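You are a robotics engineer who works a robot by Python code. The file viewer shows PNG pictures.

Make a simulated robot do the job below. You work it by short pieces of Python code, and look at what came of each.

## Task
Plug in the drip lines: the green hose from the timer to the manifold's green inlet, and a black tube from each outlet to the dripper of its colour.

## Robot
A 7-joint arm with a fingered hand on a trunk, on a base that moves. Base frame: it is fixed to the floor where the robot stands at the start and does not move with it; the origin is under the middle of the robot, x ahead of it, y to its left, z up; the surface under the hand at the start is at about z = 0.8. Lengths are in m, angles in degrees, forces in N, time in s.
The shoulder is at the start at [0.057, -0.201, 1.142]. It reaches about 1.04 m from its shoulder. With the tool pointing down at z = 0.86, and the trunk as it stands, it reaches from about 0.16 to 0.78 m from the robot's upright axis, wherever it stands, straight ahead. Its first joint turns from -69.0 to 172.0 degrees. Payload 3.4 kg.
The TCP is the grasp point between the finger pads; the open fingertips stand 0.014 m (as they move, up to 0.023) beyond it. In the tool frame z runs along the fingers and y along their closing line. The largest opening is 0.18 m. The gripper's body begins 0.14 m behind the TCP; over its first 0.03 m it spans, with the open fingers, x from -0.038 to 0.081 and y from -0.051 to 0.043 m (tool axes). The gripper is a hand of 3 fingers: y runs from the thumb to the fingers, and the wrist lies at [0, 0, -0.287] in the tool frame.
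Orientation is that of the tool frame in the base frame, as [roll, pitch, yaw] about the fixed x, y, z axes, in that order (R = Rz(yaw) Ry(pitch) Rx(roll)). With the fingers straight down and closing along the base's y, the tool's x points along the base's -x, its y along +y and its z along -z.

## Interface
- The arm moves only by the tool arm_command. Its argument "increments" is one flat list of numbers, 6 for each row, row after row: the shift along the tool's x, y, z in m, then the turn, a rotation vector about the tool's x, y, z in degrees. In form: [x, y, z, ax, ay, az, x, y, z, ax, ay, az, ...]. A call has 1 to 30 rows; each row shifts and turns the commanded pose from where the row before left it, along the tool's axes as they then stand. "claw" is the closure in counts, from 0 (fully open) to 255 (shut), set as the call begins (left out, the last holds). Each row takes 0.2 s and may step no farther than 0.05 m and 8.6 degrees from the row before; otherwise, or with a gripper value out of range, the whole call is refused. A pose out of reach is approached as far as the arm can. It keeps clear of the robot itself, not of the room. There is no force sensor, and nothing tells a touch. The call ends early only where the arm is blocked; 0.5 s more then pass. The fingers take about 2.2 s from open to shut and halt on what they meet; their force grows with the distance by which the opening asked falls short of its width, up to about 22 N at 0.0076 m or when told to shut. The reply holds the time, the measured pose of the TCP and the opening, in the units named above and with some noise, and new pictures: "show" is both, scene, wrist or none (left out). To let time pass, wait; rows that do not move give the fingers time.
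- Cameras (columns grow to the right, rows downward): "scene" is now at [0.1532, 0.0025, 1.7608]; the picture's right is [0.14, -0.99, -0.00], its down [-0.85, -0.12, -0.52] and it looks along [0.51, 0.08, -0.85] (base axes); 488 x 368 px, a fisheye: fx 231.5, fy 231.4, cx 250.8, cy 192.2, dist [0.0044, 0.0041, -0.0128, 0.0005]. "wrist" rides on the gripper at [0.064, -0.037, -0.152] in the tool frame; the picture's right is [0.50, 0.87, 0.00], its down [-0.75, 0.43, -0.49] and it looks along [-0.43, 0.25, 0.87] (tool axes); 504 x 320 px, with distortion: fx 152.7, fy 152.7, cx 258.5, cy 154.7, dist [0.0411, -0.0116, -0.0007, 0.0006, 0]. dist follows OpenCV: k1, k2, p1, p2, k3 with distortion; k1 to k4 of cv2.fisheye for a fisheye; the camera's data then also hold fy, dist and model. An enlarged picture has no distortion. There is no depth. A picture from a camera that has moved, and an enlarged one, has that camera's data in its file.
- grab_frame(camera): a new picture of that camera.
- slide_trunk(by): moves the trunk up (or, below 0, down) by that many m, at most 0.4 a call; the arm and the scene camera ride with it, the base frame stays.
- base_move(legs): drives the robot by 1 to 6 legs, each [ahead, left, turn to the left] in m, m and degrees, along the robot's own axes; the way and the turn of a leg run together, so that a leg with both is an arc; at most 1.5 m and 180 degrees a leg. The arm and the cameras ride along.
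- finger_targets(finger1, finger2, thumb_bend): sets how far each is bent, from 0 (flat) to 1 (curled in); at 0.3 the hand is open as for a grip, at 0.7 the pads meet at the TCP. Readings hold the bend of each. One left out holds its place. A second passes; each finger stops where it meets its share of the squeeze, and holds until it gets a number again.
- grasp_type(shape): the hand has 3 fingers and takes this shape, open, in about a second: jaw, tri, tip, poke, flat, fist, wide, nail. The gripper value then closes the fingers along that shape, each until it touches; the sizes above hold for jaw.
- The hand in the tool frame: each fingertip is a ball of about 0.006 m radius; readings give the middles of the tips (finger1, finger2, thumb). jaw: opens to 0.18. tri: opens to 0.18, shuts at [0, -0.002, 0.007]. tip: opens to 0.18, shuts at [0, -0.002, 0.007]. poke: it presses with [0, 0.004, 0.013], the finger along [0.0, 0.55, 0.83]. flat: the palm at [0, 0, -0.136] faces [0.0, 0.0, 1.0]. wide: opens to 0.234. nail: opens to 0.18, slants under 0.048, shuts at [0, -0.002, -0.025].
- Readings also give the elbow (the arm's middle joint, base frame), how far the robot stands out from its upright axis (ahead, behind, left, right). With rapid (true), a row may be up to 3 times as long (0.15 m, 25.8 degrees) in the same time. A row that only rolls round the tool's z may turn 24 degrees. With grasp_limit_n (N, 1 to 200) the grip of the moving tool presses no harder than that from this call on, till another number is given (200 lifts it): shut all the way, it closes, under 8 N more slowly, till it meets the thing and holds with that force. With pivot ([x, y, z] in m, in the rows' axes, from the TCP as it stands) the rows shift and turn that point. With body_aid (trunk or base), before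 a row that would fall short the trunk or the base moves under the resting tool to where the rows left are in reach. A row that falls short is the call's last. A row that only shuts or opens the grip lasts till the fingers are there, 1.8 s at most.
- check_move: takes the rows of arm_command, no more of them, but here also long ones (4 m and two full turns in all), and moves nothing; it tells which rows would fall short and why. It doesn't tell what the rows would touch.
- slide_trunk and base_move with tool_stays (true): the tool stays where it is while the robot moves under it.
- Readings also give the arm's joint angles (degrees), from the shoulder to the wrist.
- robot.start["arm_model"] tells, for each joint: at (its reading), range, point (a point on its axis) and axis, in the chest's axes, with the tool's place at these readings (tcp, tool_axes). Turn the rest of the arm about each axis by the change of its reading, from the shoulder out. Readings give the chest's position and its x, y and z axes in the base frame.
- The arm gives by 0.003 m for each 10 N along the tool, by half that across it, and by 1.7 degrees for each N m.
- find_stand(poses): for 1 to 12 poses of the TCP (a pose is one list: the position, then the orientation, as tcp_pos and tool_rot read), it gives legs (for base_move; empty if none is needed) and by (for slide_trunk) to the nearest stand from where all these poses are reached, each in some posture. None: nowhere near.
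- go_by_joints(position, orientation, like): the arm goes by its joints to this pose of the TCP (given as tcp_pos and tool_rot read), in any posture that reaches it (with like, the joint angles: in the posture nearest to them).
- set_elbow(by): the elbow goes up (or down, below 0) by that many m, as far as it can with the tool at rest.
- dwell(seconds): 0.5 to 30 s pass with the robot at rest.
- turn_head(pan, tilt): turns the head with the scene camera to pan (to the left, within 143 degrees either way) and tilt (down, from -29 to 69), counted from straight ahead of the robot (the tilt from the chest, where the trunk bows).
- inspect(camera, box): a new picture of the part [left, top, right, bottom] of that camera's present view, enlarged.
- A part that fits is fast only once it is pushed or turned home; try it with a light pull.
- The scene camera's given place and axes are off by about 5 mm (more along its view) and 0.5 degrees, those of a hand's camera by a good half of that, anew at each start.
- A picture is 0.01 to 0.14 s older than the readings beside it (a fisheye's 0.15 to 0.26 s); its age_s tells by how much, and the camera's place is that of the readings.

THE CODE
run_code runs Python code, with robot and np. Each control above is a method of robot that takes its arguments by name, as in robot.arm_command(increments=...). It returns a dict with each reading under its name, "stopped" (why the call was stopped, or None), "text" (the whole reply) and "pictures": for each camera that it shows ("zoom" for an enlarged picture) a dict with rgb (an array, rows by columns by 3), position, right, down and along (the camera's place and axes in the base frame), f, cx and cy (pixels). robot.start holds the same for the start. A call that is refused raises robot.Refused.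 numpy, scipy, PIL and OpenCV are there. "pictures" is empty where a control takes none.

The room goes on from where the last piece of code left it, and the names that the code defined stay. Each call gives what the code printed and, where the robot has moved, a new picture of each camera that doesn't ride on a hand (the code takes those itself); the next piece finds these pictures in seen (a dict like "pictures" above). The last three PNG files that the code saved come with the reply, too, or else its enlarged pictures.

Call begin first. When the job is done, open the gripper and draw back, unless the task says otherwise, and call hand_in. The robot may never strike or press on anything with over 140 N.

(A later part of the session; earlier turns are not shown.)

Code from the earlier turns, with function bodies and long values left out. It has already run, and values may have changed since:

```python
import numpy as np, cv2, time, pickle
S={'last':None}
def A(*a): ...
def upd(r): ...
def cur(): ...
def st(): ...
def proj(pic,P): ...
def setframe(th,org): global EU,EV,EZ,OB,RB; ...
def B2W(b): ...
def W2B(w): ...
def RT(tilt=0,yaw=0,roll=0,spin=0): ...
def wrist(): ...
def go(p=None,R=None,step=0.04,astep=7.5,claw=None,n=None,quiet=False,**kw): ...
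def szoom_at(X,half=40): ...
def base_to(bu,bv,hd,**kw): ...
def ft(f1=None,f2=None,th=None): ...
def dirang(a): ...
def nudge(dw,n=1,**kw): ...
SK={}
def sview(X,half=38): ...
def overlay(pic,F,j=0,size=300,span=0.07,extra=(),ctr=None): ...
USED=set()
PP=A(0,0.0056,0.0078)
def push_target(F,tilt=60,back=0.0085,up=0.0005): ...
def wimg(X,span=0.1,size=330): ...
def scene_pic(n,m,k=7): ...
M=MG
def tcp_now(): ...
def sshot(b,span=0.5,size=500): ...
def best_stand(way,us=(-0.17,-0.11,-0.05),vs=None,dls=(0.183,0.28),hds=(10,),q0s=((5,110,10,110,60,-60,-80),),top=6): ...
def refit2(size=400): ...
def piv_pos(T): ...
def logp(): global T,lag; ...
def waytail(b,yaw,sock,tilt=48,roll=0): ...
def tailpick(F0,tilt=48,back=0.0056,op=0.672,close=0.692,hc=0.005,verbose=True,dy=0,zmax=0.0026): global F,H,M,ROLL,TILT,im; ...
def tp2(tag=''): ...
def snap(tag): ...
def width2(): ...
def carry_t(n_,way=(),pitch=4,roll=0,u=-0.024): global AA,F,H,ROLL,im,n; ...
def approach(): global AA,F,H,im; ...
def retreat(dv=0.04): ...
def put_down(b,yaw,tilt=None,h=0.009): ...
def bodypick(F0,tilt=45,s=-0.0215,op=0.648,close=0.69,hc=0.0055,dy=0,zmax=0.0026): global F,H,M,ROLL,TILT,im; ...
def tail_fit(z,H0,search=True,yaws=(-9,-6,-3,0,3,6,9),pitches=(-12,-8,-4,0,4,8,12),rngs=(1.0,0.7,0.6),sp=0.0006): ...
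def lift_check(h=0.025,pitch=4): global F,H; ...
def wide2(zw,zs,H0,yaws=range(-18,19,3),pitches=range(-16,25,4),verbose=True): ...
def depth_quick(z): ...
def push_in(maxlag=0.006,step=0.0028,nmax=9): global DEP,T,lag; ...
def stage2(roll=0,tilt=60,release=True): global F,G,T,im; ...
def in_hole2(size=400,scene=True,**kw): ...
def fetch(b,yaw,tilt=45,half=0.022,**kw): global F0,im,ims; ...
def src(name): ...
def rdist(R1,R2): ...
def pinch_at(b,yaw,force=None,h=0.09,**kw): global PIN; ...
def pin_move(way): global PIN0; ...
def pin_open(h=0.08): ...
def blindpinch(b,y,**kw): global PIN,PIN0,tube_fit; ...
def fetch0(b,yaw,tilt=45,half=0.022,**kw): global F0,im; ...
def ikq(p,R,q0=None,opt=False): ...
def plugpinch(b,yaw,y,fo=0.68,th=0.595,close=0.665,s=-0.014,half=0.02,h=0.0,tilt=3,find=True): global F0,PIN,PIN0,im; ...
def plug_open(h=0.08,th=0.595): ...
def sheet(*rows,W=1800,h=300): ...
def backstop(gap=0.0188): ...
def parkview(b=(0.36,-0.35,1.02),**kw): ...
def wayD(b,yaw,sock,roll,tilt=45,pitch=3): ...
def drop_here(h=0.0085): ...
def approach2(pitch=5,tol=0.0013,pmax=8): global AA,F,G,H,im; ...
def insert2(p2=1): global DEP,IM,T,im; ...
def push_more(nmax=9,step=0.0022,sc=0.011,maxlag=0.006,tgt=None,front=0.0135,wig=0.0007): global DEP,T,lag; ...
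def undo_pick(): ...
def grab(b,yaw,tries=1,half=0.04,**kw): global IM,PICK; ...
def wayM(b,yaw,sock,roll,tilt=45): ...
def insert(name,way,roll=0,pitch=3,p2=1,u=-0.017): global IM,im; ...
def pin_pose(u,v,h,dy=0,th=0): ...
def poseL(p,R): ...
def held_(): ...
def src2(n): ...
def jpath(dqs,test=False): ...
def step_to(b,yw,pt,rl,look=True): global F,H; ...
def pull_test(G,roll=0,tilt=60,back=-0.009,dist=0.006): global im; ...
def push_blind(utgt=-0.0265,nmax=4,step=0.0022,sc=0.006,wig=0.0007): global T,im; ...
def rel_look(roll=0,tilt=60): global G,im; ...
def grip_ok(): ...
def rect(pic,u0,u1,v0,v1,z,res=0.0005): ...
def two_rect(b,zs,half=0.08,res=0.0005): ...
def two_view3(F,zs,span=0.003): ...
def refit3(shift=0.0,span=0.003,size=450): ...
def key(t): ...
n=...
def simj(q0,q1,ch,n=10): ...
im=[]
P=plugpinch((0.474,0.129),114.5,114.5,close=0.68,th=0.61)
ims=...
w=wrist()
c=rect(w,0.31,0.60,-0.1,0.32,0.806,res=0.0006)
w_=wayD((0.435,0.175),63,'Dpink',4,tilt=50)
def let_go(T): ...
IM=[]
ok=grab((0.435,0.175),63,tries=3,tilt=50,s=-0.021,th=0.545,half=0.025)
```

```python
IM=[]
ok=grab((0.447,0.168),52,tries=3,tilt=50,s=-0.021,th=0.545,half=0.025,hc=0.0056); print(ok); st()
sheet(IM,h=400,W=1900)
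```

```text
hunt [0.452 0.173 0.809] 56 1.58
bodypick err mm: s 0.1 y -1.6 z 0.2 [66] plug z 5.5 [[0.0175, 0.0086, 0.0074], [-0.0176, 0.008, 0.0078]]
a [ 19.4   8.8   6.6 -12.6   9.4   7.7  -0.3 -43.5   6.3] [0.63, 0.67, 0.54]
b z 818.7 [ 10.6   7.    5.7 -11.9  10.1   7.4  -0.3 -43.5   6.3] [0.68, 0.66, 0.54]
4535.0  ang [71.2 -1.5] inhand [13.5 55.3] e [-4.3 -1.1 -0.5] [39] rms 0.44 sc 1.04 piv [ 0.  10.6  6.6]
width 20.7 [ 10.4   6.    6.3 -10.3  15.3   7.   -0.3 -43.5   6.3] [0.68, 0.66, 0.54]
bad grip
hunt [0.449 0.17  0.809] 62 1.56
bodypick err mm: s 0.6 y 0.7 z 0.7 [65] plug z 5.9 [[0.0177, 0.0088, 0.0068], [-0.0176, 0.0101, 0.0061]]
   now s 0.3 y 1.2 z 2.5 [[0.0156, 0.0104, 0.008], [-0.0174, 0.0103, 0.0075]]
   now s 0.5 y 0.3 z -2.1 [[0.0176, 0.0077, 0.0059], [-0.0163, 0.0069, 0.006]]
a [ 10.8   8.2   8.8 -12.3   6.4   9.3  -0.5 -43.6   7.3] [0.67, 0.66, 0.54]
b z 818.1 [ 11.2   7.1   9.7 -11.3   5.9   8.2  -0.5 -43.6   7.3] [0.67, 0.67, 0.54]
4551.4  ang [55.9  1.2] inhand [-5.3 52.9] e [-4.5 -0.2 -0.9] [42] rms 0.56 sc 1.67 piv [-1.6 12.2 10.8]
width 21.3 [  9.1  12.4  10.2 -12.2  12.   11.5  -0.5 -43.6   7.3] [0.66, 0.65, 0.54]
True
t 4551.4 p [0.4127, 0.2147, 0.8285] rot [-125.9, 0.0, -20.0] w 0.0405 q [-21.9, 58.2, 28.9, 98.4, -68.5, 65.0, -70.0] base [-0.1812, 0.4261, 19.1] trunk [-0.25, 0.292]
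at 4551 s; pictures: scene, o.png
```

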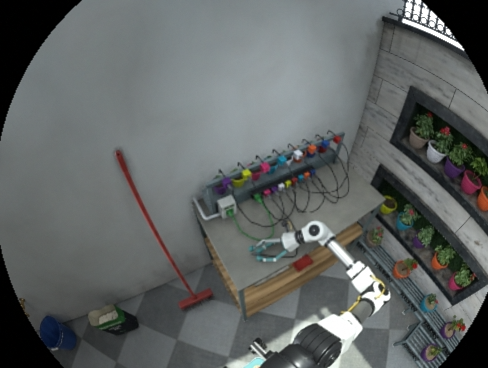

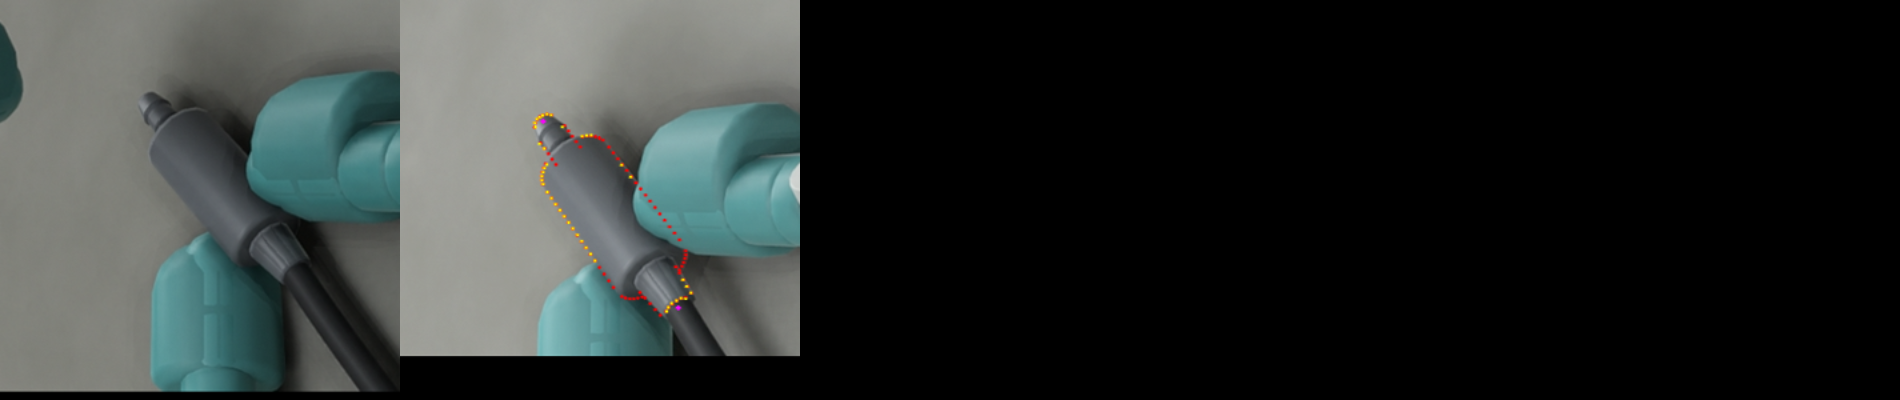

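```python
IM=[]
step_to([0.45,0.15,0.90],56,12,0)
step_to([0.47,0.09,1.0],42,16,0)
step_to([0.53,0.01,1.06],22,14,2)
step_to([0.59,-0.04,1.05],8,10,4)
a=sshot([0.55,-0.03,0.95],0.45,450); w=wrist()
sheet(IM,[a,w['rgb']],h=400,W=1900); st()
```

```text
4552.8  ang [56.  13.3] inhand [-5.1 51.5] e [-5.1 -0.7  0. ] [43] rms 0.59 sc 1.71 piv [-1.6 12.2 10.8]
True w 21.3 [  9.1  12.4  10.2 -12.2  12.   11.5  -0.5 -43.6   7.3] [0.66, 0.65, 0.54]
   q [-21.9, 54.1, 38.8, 98.1, -60.7, 71.2, -72.7]
4554.2  ang [42.4 17.3] inhand [-4.8 50.2] e [-5.2 -0.8  0.2] [42] rms 0.51 sc 1.75 piv [-1.6 12.2 10.8]
True w 21.3 [  9.1  12.4  10.2 -12.2  12.   11.5  -0.5 -43.6   7.3] [0.66, 0.65, 0.54]
   q [-26.0, 55.6, 54.8, 101.5, -62.4, 67.9, -57.1]
4555.8  ang [21.8 15.1] inhand [-4.8 49.2] e [-5.2 -0.7 -0.2] [48] rms 0.75 sc 1.62 piv [-1.6 12.2 10.8]
True w 21.3 [  9.1  12.4  10.2 -12.2  12.   11.5  -0.5 -43.6   7.3] [0.66, 0.65, 0.54]
   q [-29.4, 63.3, 64.3, 99.4, -74.5, 61.2, -33.8]
4557.1  ang [ 8.1 10.8] inhand [-4.9 48.7] e [-5.4 -0.9  0.1] [41] rms 0.64 sc 1.32 piv [-1.6 12.2 10.8]
True w 21.3 [  9.1  12.4  10.2 -12.2  12.   11.5  -0.5 -43.6   7.3] [0.66, 0.65, 0.54]
   q [-31.4, 71.5, 62.9, 94.3, -84.8, 56.2, -17.3]
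t 4557.1 p [0.563, 0.0429, 1.0634] rot [-120.2, 2.9, -67.4] w 0.0406 q [-31.4, 71.5, 62.9, 94.3, -84.8, 56.2, -17.3] base [-0.1811, 0.4262, 19.1] trunk [-0.25, 0.292]
at 4557 s; pictures: scene, o.png
```

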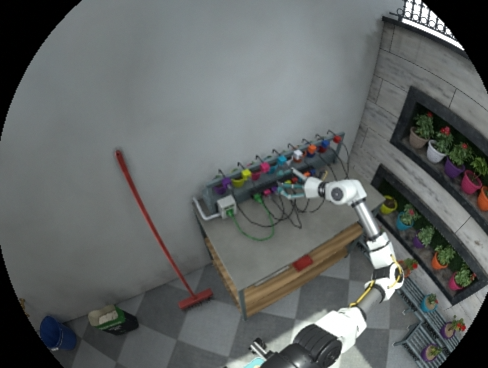

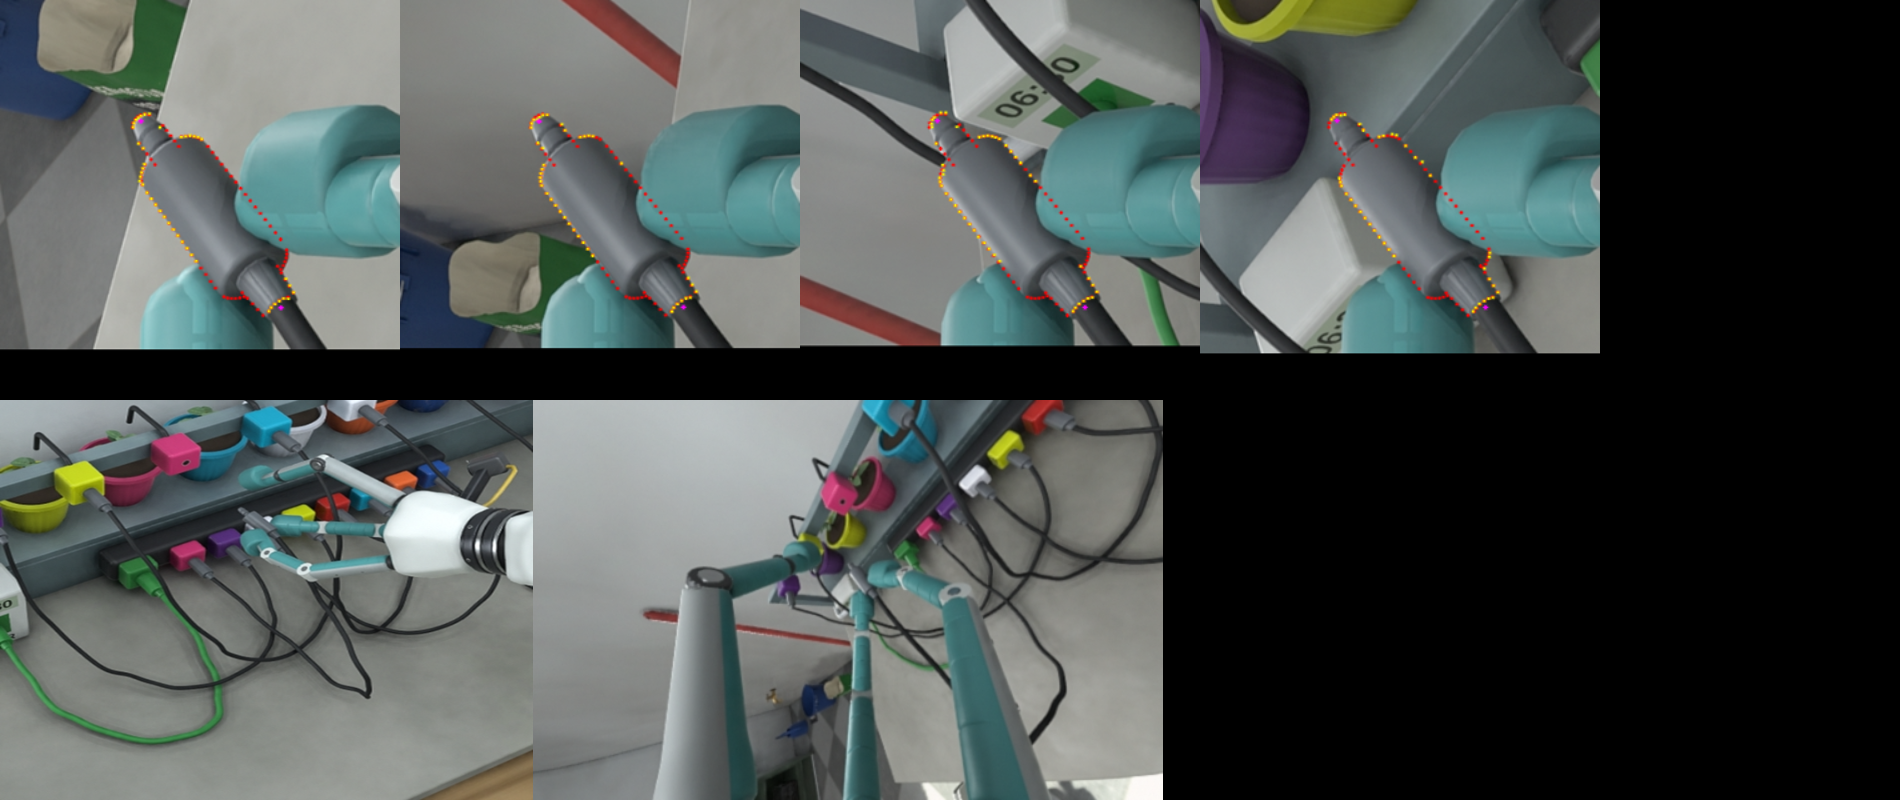

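```python
IM=[]
ok=carry_t('Dpink',way=[([0.635,-0.049,1.036],2,7,2)],pitch=4,roll=0,u=-0.017); IM=list(im); tp2(); print(ok); st()
res=[]
for sh in (0.001,):
    G=refit3(sh,0.003); print(sh,G['tip']*1000,G['n'],G['e']*1000,dirang(G['a'])); res.append(G)
sheet(IM+[g['img'] for g in res],h=450,W=1900)
```

```text
True width 21.3 [-33.5, 89.6, 53.7, 83.9, -90.6, 50.3, -2.0]
4559.5 holes 1 True tip [-16.1   4.3   1.2] ang [-0.1  3.4] inhand [-5.2 49.2] e [-5.7 -1.1  0.6] [44] rms 0.59 sc 1.85 piv [-1.6 12.2 10.8]
two views: t [2.5 0.5] sc 2.29 [44, 4] rms 0.54 tip [-16.3   4.3   1.3] [0.1 3.1] e [-5.8 -1.2  0.9] sd [0.28 0.18 0.35 0.27 0.39]
 [  9.1  12.4  10.2 -12.2  12.   11.5  -0.5 -43.6   7.3] [0.66, 0.65, 0.54]
True
t 4559.5 p [0.6495, 0.0553, 1.0494] rot [-127.5, -0.1, -76.1] w 0.0406 q [-33.5, 89.6, 53.7, 83.9, -90.6, 50.3, -2.0] base [-0.1812, 0.4262, 19.0] trunk [-0.25, 0.292]
edge views: t [1.8 1. ] sc 2.30 tip [-14.5   5.8  -1.7] [0.7 2.1] e [-4.4 -0.2 -1. ]
0.001 [-14.502    5.7543  -1.7163] [44] [-4.4439 -0.2492 -1.0385] (np.float64(0.662442975678954), np.float64(2.0939214537245916))
at 4560 s; pictures: scene, o.png
```

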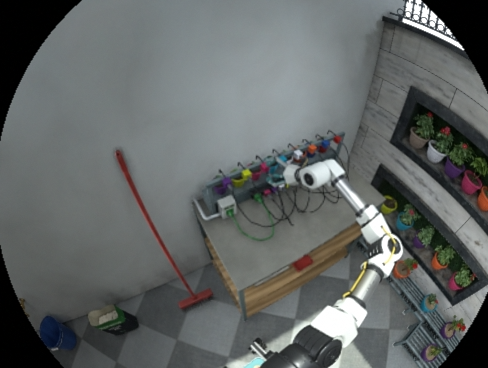

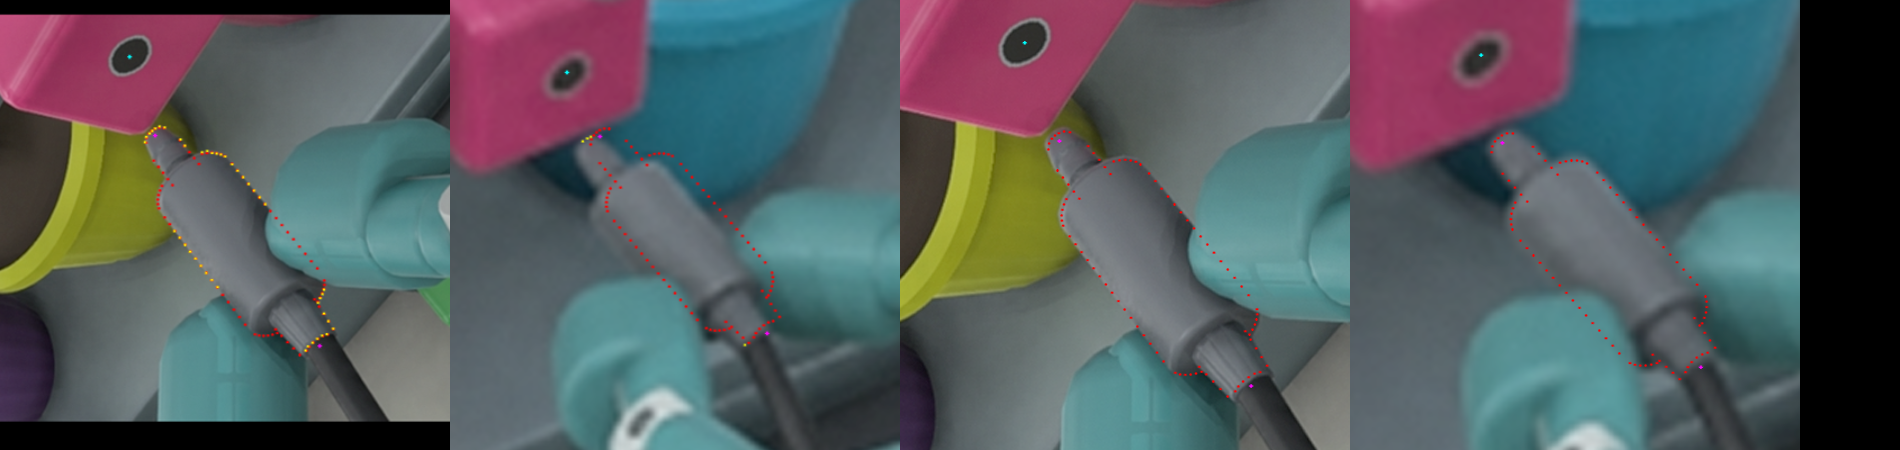

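```python
F=res[0]; H=F['H']; d=A(-0.0038,0,0)-F['tip']; nudge(RB@(d*A(0.4,1,1)),2); nudge(RB@(d*A(0.6,0,0)),2)
res=[]
for sh in (0.0,0.002):
    G=refit3(sh,0.0025); print(sh,G['tip']*1000,G['n'],G['e']*1000,dirang(G['a'])); res.append(G)
tp2(); sheet([g['img'] for g in res],h=450,W=1900)
```

```text
edge views: t [1.1 1.5] sc 2.40 tip [-4.6  0.5 -1. ] [0.9 1.8] e [-4.2 -0.1 -1.3]
0.0 [-4.6116  0.4663 -1.0128] [47] [-4.2045 -0.1268 -1.2556] (np.float64(0.8949736031272623), np.float64(1.8154803111426616))
edge views: t [-0.1  1. ] sc 2.43 tip [-4.4  0.1 -0.4] [-0.2  3.6] e [-4.   0.2 -1.7]
0.002 [-4.3967  0.1252 -0.4114] [50] [-4.0087  0.1856 -1.7429] (np.float64(-0.16266840792547674), np.float64(3.5562934634301824))
 [  9.1  12.4  10.2 -12.2  12.   11.5  -0.5 -43.6   7.3] [0.66, 0.65, 0.54]
at 4562 s; pictures: scene, o.png
```

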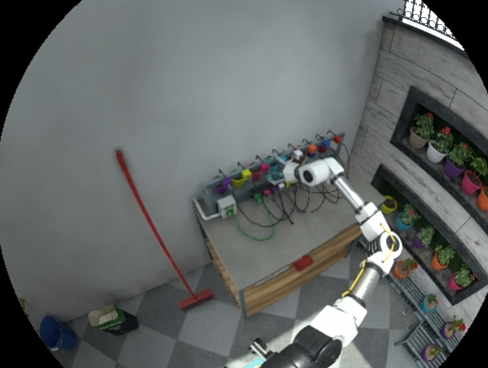

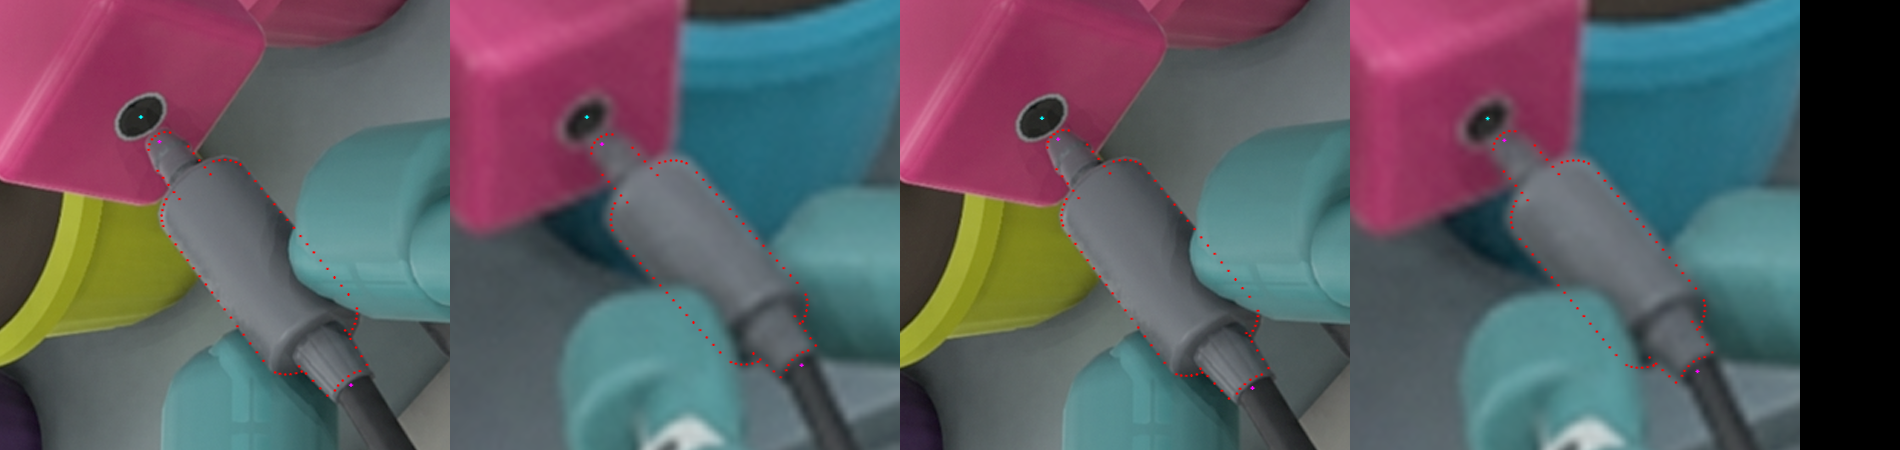

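```python
F=res[0]; H=F['H']; F['tip']=A(-0.0044,0.0004,-0.0008); F['e']=A(-0.0041,0,-0.0014)
d=A(0.002-F['tip'][0],-F['tip'][1],-F['tip'][2]); nudge(RB@(d*A(0.45,1,1))); nudge(RB@(d*A(0.55,0,0))); S['lag']=0
T=tcp_now(); IM=[overlay(T['pic'],dict(c=SK[n].copy(),a=EU,M=M),None,size=450,span=0.06,ctr=SK[n]-0.018*EU)]; print(piv_pos(T)*1000, depth_quick(T['pic'])); tp2()
zs=scene_pic(n,SK[n]-0.018*EU); IM.append(overlay(zs,dict(c=SK[n].copy(),a=EU,M=M),None,size=450,span=0.06,ctr=SK[n]-0.018*EU))
sheet(IM,h=450,W=1900)
```

```text
[-34.3024  -0.6238   0.6063] (np.float64(1.704732698865373), np.float64(1.5), 0, 4)
 [  9.1  12.4  10.2 -12.2  12.   11.5  -0.5 -43.6   7.3] [0.66, 0.65, 0.54]
at 4564 s; pictures: scene, o.png
```

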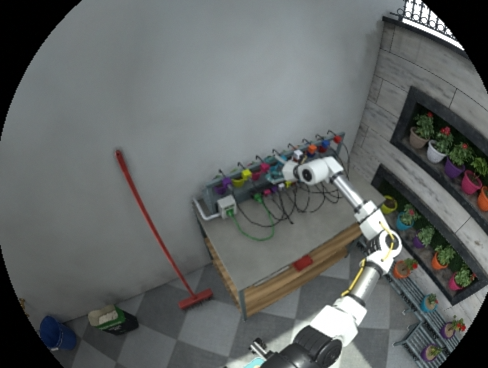

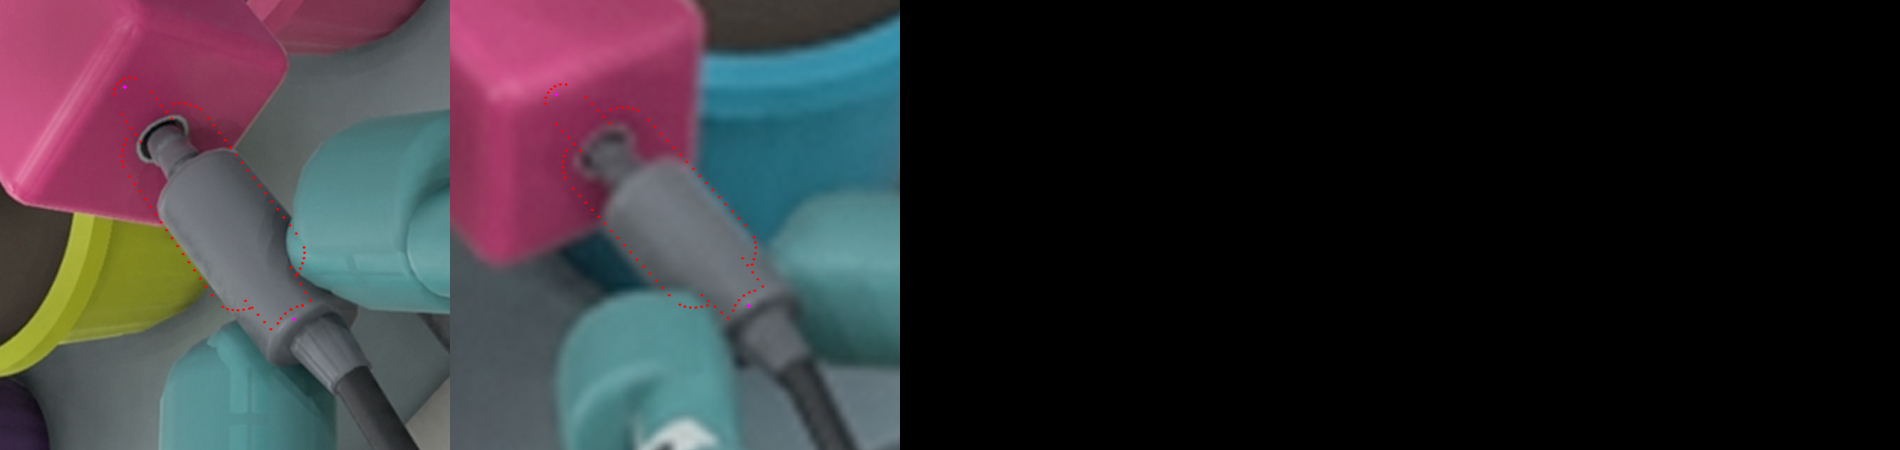

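```python
im=[]; push_more(nmax=7,sc=0.006); print(DEP,S['lag']); st()
zs=scene_pic(n,SK[n]-0.018*EU); im.append(overlay(zs,dict(c=SK[n].copy(),a=EU,M=M),None,size=400,span=0.07,ctr=SK[n]-0.018*EU))
sheet(im,h=450,W=1900)
```

```text
cmd 2.2 lag 0.7 piv [-33.    0.4   0.3] [  9.  13.  10. -13.  12.  12.] depth [ 1.6  2.   2.  -2. ]
  cmd 4.4 lag 1.0 piv [-31.9   0.6   0.3] [  9.  13.  10. -13.  13.  11.] depth [1.6 4.  0.  4. ]
  cmd 6.6 lag -0.3 piv [-29.    1.   -0.5] [  8.  15.  10. -13.  14.  12.] depth [1.7 6.  0.  4. ]
  cmd 8.8 lag 1.4 piv [-29.4   0.    1.4] [  8.  14.   9. -14.  15.  10.] depth [1.8 7.  0.  4. ]
  cmd 11.0 lag 2.3 piv [-28.7  -1.5   1.3] [  8.  15.   8. -13.  15.  11.] depth [1.7 7.5 4.  4. ]
7.5 0.002250985450144346
t 4568.9 p [0.6744, 0.0517, 1.0527] rot [-127.6, -0.1, -76.2] w 0.0426 q [-34.9, 94.4, 51.1, 77.7, -84.9, 47.2, -5.3] base [-0.1812, 0.4261, 19.1] trunk [-0.25, 0.292]
at 4569 s; pictures: scene, o.png
```

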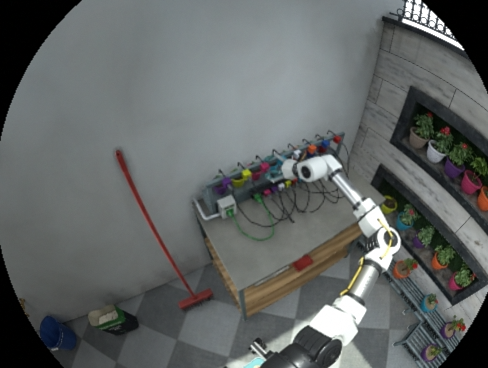

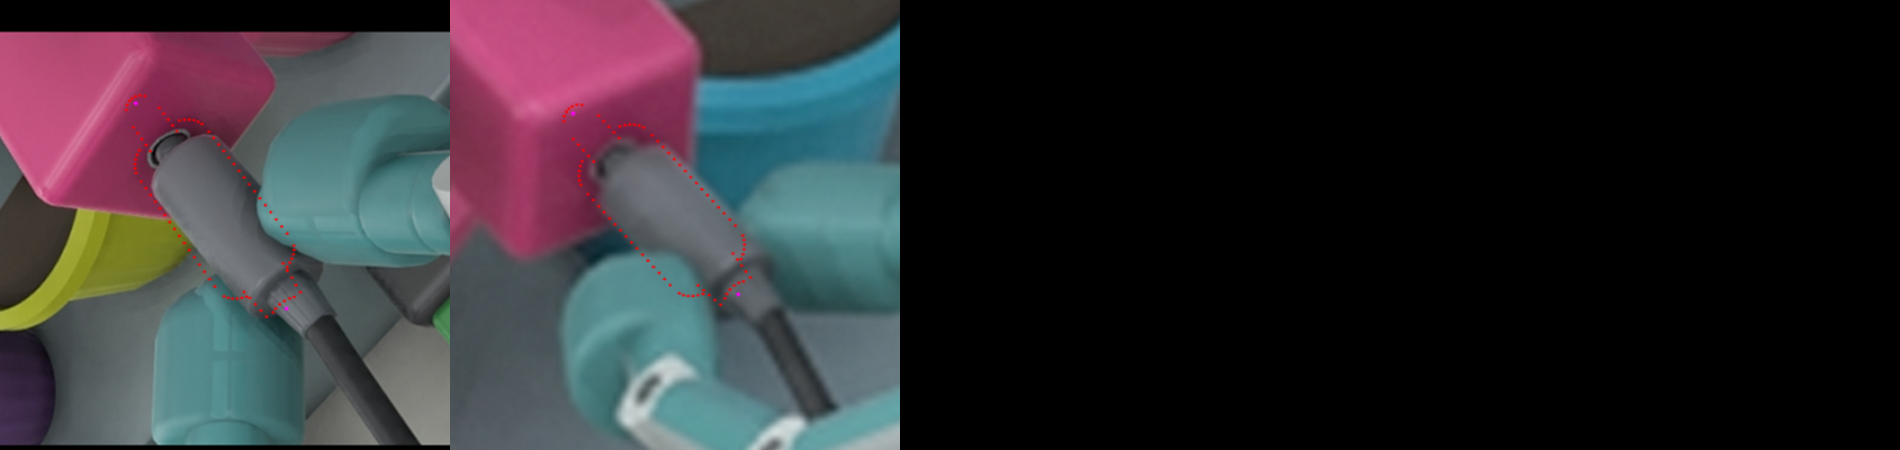

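```python
im=[]
for k in range(3):
    q=push_more(nmax=1,sc=0.005); tp=np.array(S['last']['fingertips'])[:2]
    if DEP>=10.5 or S['lag']>0.0055 or abs(tp[0,1]-tp[1,1])>0.004 or q[0]+(M['nose']-DEP/1000)>-0.018: break
print(DEP,S['lag'])
zs=scene_pic(n,SK[n]-0.018*EU); im=im[-1:]+[overlay(zs,dict(c=SK[n].copy(),a=EU,M=M),None,size=400,span=0.07,ctr=SK[n]-0.018*EU)]
sheet(im,h=450,W=1900)
```

```text
cmd 4.5 lag 3.2 piv [-27.2  -0.3   1.3] [  8.  16.   9. -13.  15.  11.] depth [1.7 7.  0.  4. ]
  cmd 5.4 lag 3.9 piv [-26.2   0.1   1. ] [  8.  16.   9. -13.  17.  11.] depth [1.7 7.  0.  4. ]
  cmd 6.1 lag 3.7 piv [-23.7  -0.3   2.8] [  8.  16.   9. -12.  16.  10.] depth [1.6 7.5 0.  4. ]
7.5 0.003678010289327194
at 4571 s; pictures: scene, o.png
```

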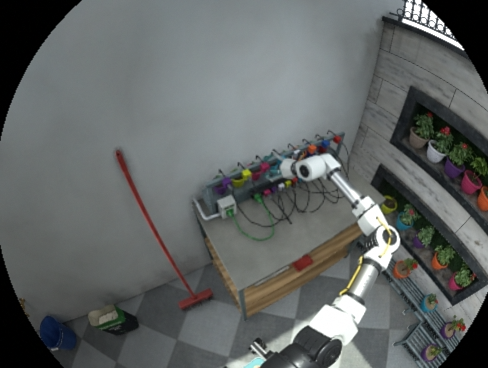

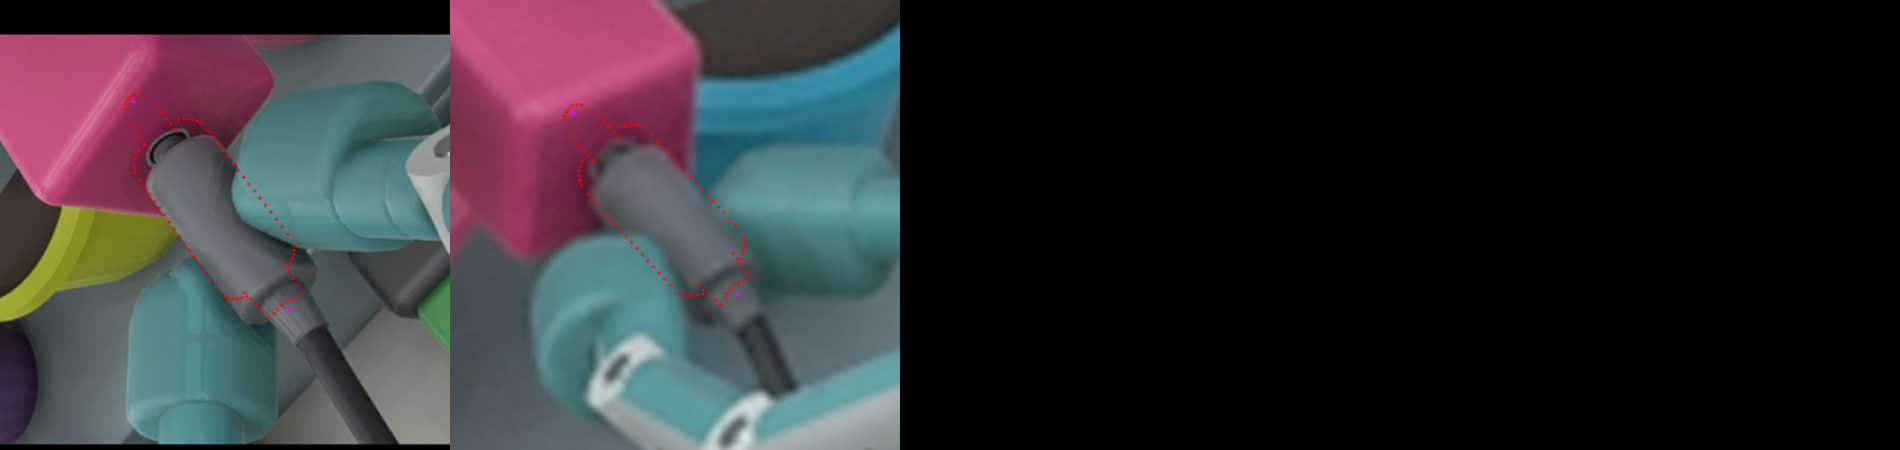

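```python
S['lag']=0.0025; rel_look(2); st(); print(G['gap'],G['sc'])
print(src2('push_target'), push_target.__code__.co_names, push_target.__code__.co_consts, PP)
sheet(im,h=450,W=1900)
```

```text
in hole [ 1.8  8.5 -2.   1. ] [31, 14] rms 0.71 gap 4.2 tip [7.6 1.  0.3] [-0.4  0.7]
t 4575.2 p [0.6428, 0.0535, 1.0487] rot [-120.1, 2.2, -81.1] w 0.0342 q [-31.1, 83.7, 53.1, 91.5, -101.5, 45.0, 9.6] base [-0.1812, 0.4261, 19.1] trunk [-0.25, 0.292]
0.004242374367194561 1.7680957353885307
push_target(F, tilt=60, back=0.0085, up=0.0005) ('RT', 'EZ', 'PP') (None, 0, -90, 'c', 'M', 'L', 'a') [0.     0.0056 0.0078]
at 4575 s; pictures: scene, o.png
```

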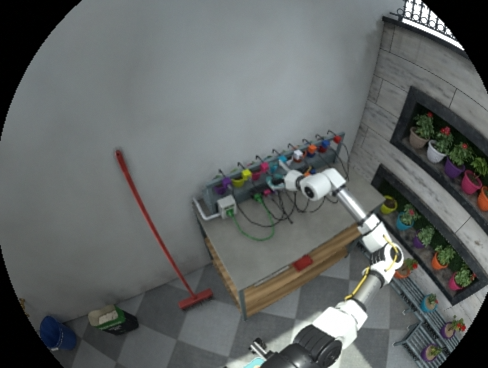

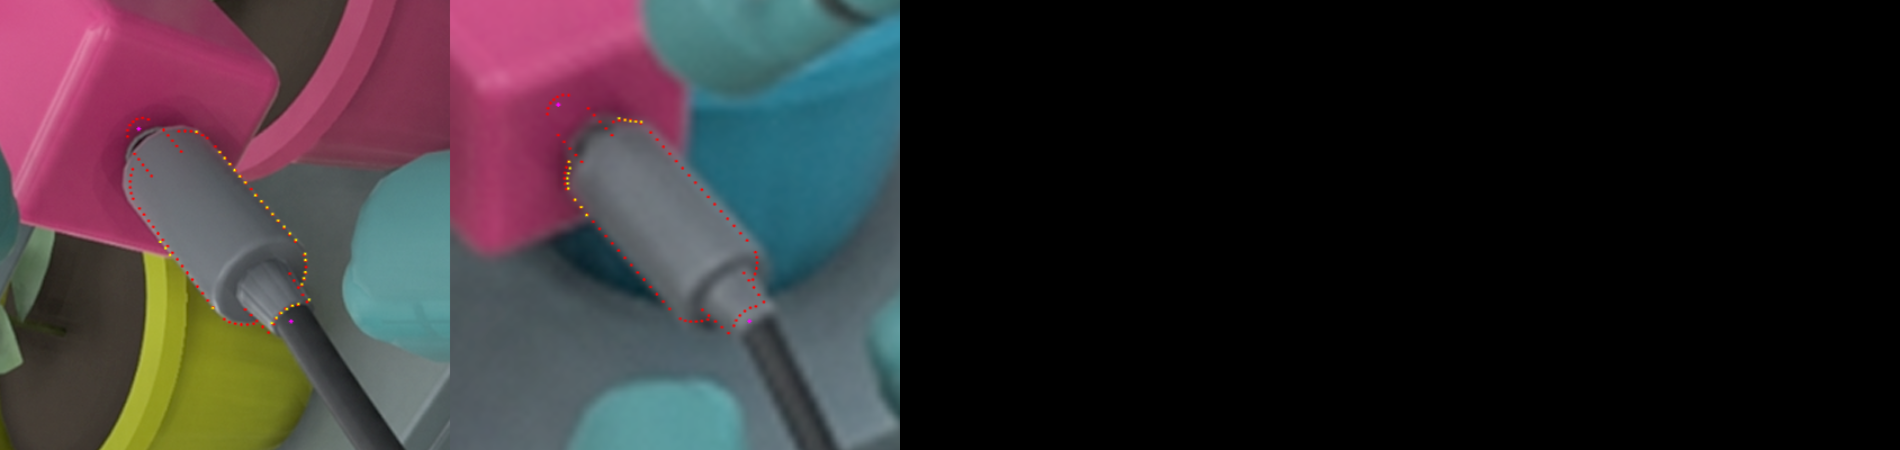

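```python
G=stage2(roll=2,release=False); print(G['gap'],G['sc']); st()
sheet(im,h=450,W=1900)
```

```text
in hole [2.4 8.  0.  4. ] [41, 15] rms 0.71 gap 4.6 tip [ 7.1 -0.3  0.6] [0.2 3.5]
pinch err [-0.4 -0.2 -0.6] 1
 [  7.5   4.4   7.9  -8.3   3.7   7.   -0.2 -35.6   6.5] [0.69, 0.69, 0.57]
  cmd 2.8 lag -1.0 piv [-35.2  -1.3  -2.2] [10.  6.  8. -7.  6.  8.] depth [1.6 9.  2.  4. ]
  cmd 3.8 lag 2.3 piv [-36.9   1.    0.4] [ 7.  5.  9. -9.  6.  8.] depth [ 1.6 10.  -4.   1. ]
  cmd 6.6 lag 2.9 piv [-36.6   0.4   0.7] [ 9.  6.  7. -8.  6.  6.] depth [ 1.6  9.5 -2.   1. ]
  cmd 9.4 lag 1.9 piv [-31.8  -0.8   0.4] [ 8.  6.  8. -8.  6.  8.] depth [ 1.6 12.5 -2.   4. ]
  cmd 12.2 lag 5.1 piv [-32.   -0.9  -2.3] [10.  7.  9. -7.  7.  8.] depth [ 1.5 12.5  2.   4. ]
in hole [ 2.5 12.5  0.   1. ] [37, 21] rms 0.73 gap -0.5 tip [12.3  0.2  0. ] [0.8 0.3]
-0.0004649267102431033 2.461115795360116
t 4586.8 p [0.6564, 0.0527, 1.0455] rot [-119.9, 1.4, -81.1] w 0.032 q [-30.9, 85.9, 50.6, 89.5, -100.8, 42.7, 9.5] base [-0.1812, 0.4261, 19.1] trunk [-0.25, 0.292]
at 4587 s; pictures: scene, o.png
```

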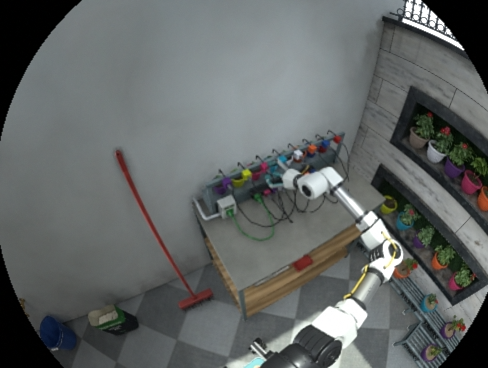

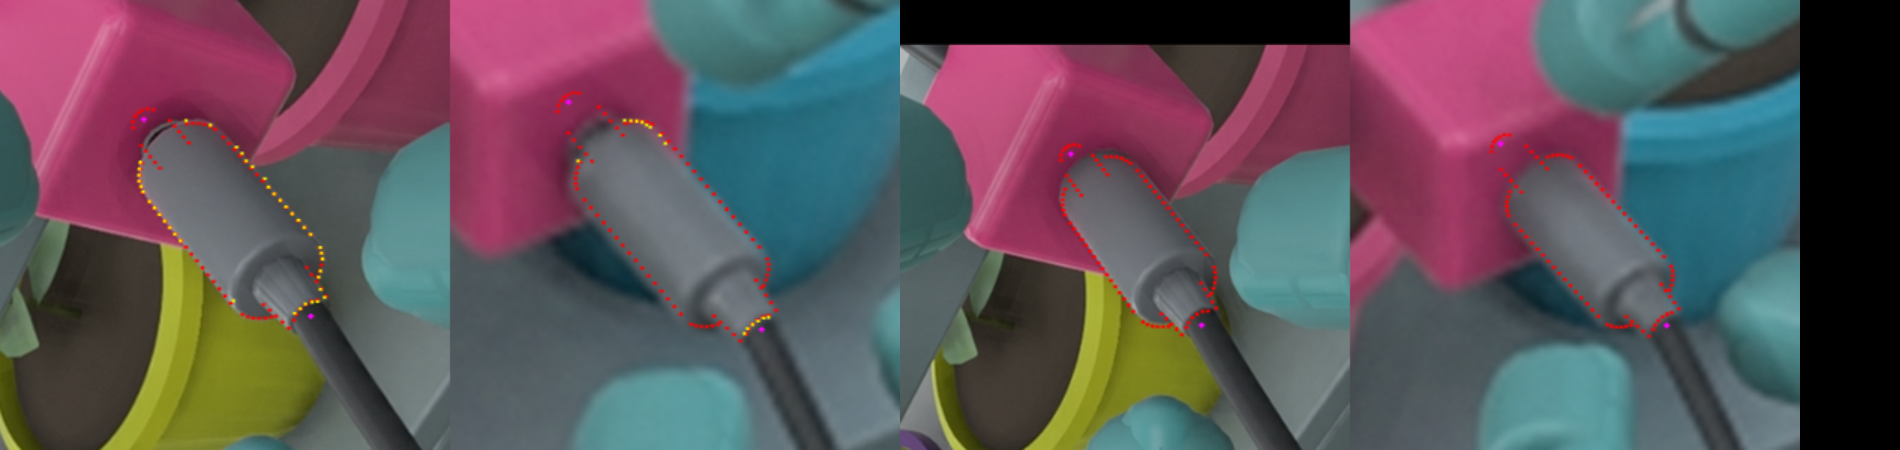

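```python
USED.add('Dpink')
G=in_hole2(); G['c']=SK[n].copy(); G['a']=EU.copy(); im=[]
o=pull_test(G,roll=2,dist=0.006); st()
sheet(im,h=450,W=1900)
```

```text
in hole [ 2.4 12.5  0.   1. ] [35, 21] rms 0.69 gap -0.5 tip [12.3  0.2 -0. ] [0.9 0.3]
pinched [ 11.2   4.7   9.  -10.9   4.9   8.7  -0.2 -35.6   6.5] [0.67, 0.67, 0.57]
piv [-17.2  -0.3   1.8] depth [ 1.2 12.5  0.  -2. ] [ 11.2   4.7   9.  -11.1   3.9   8.4  -0.2 -35.6   6.5] [0.67, 0.67, 0.57]
piv [-19.4  -1.    0.2] depth [ 1.6 12.   2.   1. ] [ 11.2   4.7   9.  -11.1   3.9   8.4  -0.2 -35.6   6.5] [0.67, 0.67, 0.57]
piv [-19.2   0.2   0.6] depth [ 1.7 12.5  0.  -2. ] [ 10.5   4.3   8.8 -11.6   3.2   9.7  -0.2 -35.6   6.5] [0.68, 0.67, 0.57]
in hole [ 2.1 12.5  2.   1. ] [45, 17] rms 0.76 gap -0.3 tip [12.1 -0.7 -0.2] [-0.   0.3]
t 4596.0 p [0.6643, 0.0537, 1.0508] rot [-120.2, 2.2, -81.6] w 0.0338 q [-30.1, 87.5, 49.1, 87.8, -99.6, 42.1, 10.1] base [-0.1812, 0.4261, 19.1] trunk [-0.25, 0.292]
at 4596 s; pictures: scene, o.png
```

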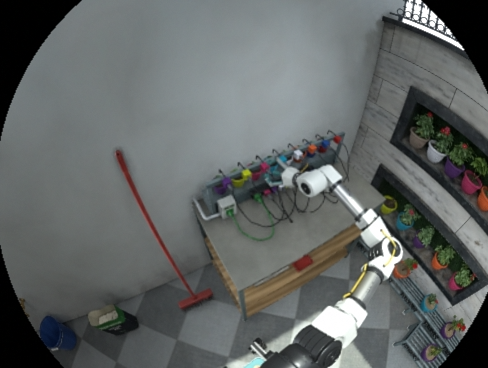

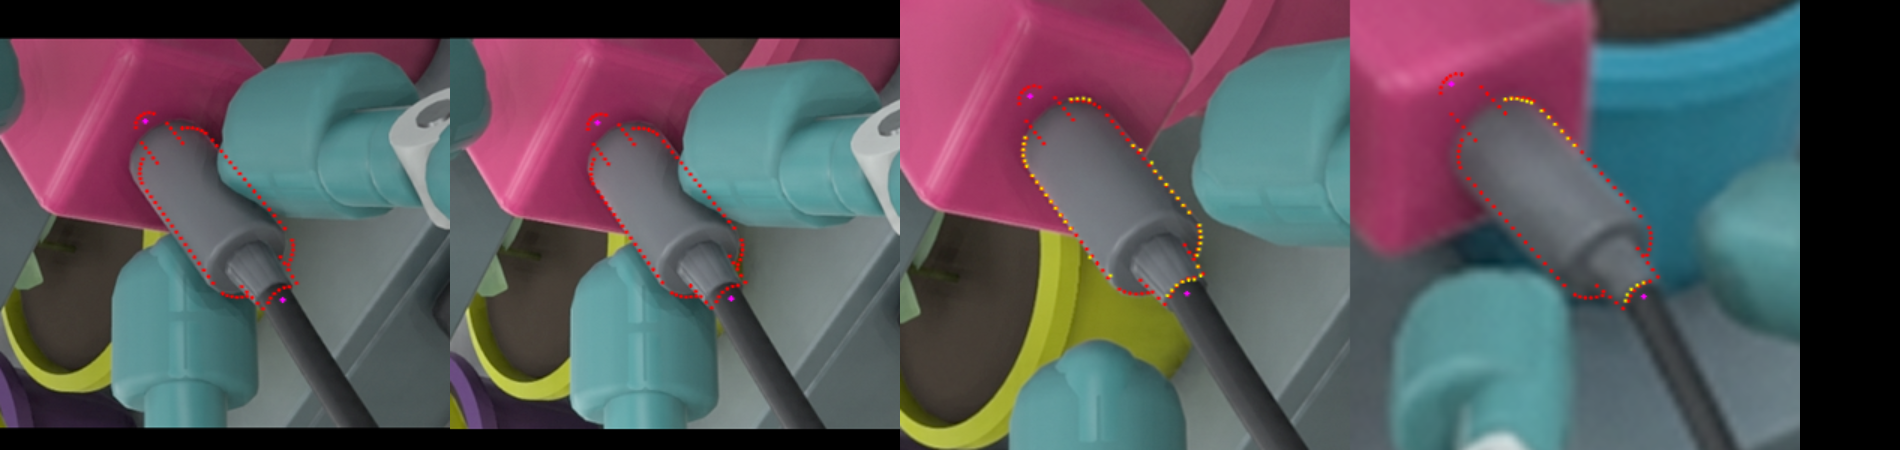

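```python
nudge(-0.02*EU+0.05*EZ,3); nudge(-0.10*EU+0.04*EZ,3)
r=go(B2W([0.36,-0.12,1.12]),RT(50,5,0,-90),step=0.04); r=go(B2W([0.25,-0.30,1.05]),RT(30,0,0,-90),step=0.04); st()
base_to(-0.13,0.25,10); upd(robot.dwell(seconds=3)); st(); print(list(SK))
a=sshot([0.62,-0.2,0.92],0.9,1000); sheet([a],h=1000,W=1500)
```

```text
t 4601.8 p [0.2914, -0.2567, 1.0539] rot [-150.1, 0.0, -81.0] w 0.0338 q [-47.6, 62.3, 110.7, 75.2, -103.9, 110.4, -38.1] base [-0.1812, 0.4261, 19.1] trunk [-0.251, 0.292]
base [-0.1322  0.2442 10.03  ]
t 4608.7 p [0.3049, -0.4581, 1.0527] rot [-150.1, 0.1, -81.2] w 0.0338 q [-47.5, 62.1, 110.5, 75.3, -103.9, 110.2, -38.1] base [-0.1684, 0.2212, 18.9] trunk [-0.251, 0.291]
['Mpink', 'Mpurple', 'Mwhite', 'Myellow', 'Mred', 'Mcyan', 'Morange', 'Mblue', 'Dpurple', 'Dyellow', 'Dpink', 'Dcyan', 'Dwhite', 'Dorange', 'Dblue', 'Dred', 'G', 'T']
at 4609 s; pictures: scene, o.png
```

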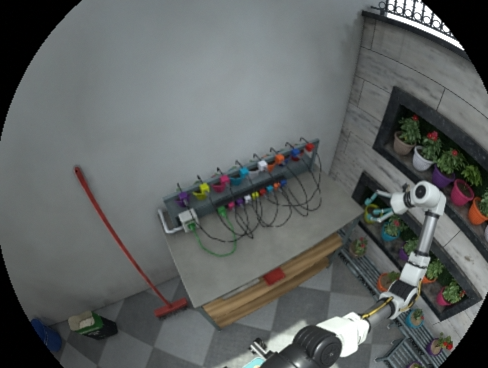

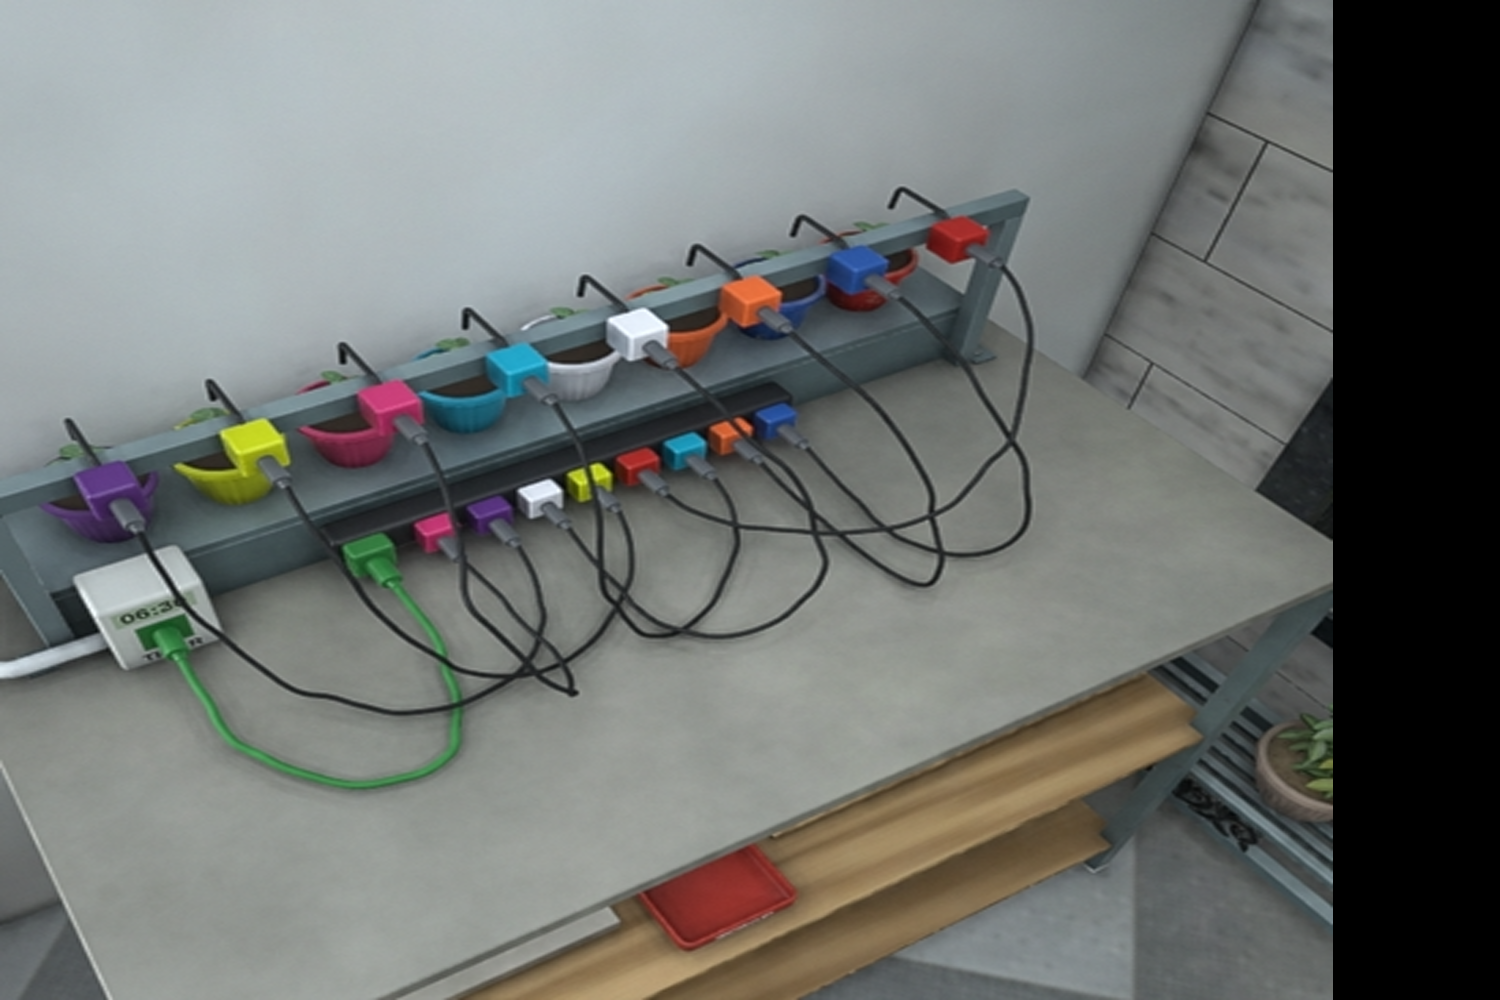

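```python
tl=[]
order=['T','G']+[k for k in SK if k[0]=='M']+[k for k in SK if k[0]=='D']
for k in order:
    X=SK[k]-0.012*EU
    z=szoom_at(X) if False else sview(X,half=30)
    u0=proj(z,X); sc=z['f']/((X-z['position'])@z['along']); hw=0.04*sc
    Mx=np.array([[300/(2*hw),0,150-u0[0]*300/(2*hw)],[0,300/(2*hw),150-u0[1]*300/(2*hw)]])
    t=cv2.warpAffine(z['rgb'],Mx,(300,300),flags=cv2.INTER_CUBIC); cv2.putText(t,k,(4,18),0,0.6,(255,255,255),2); tl.append(t)
sheet(tl[:6],tl[6:12],tl[12:],h=300,W=1800)
```

```text
at 4609 s; pictures: o.png
```

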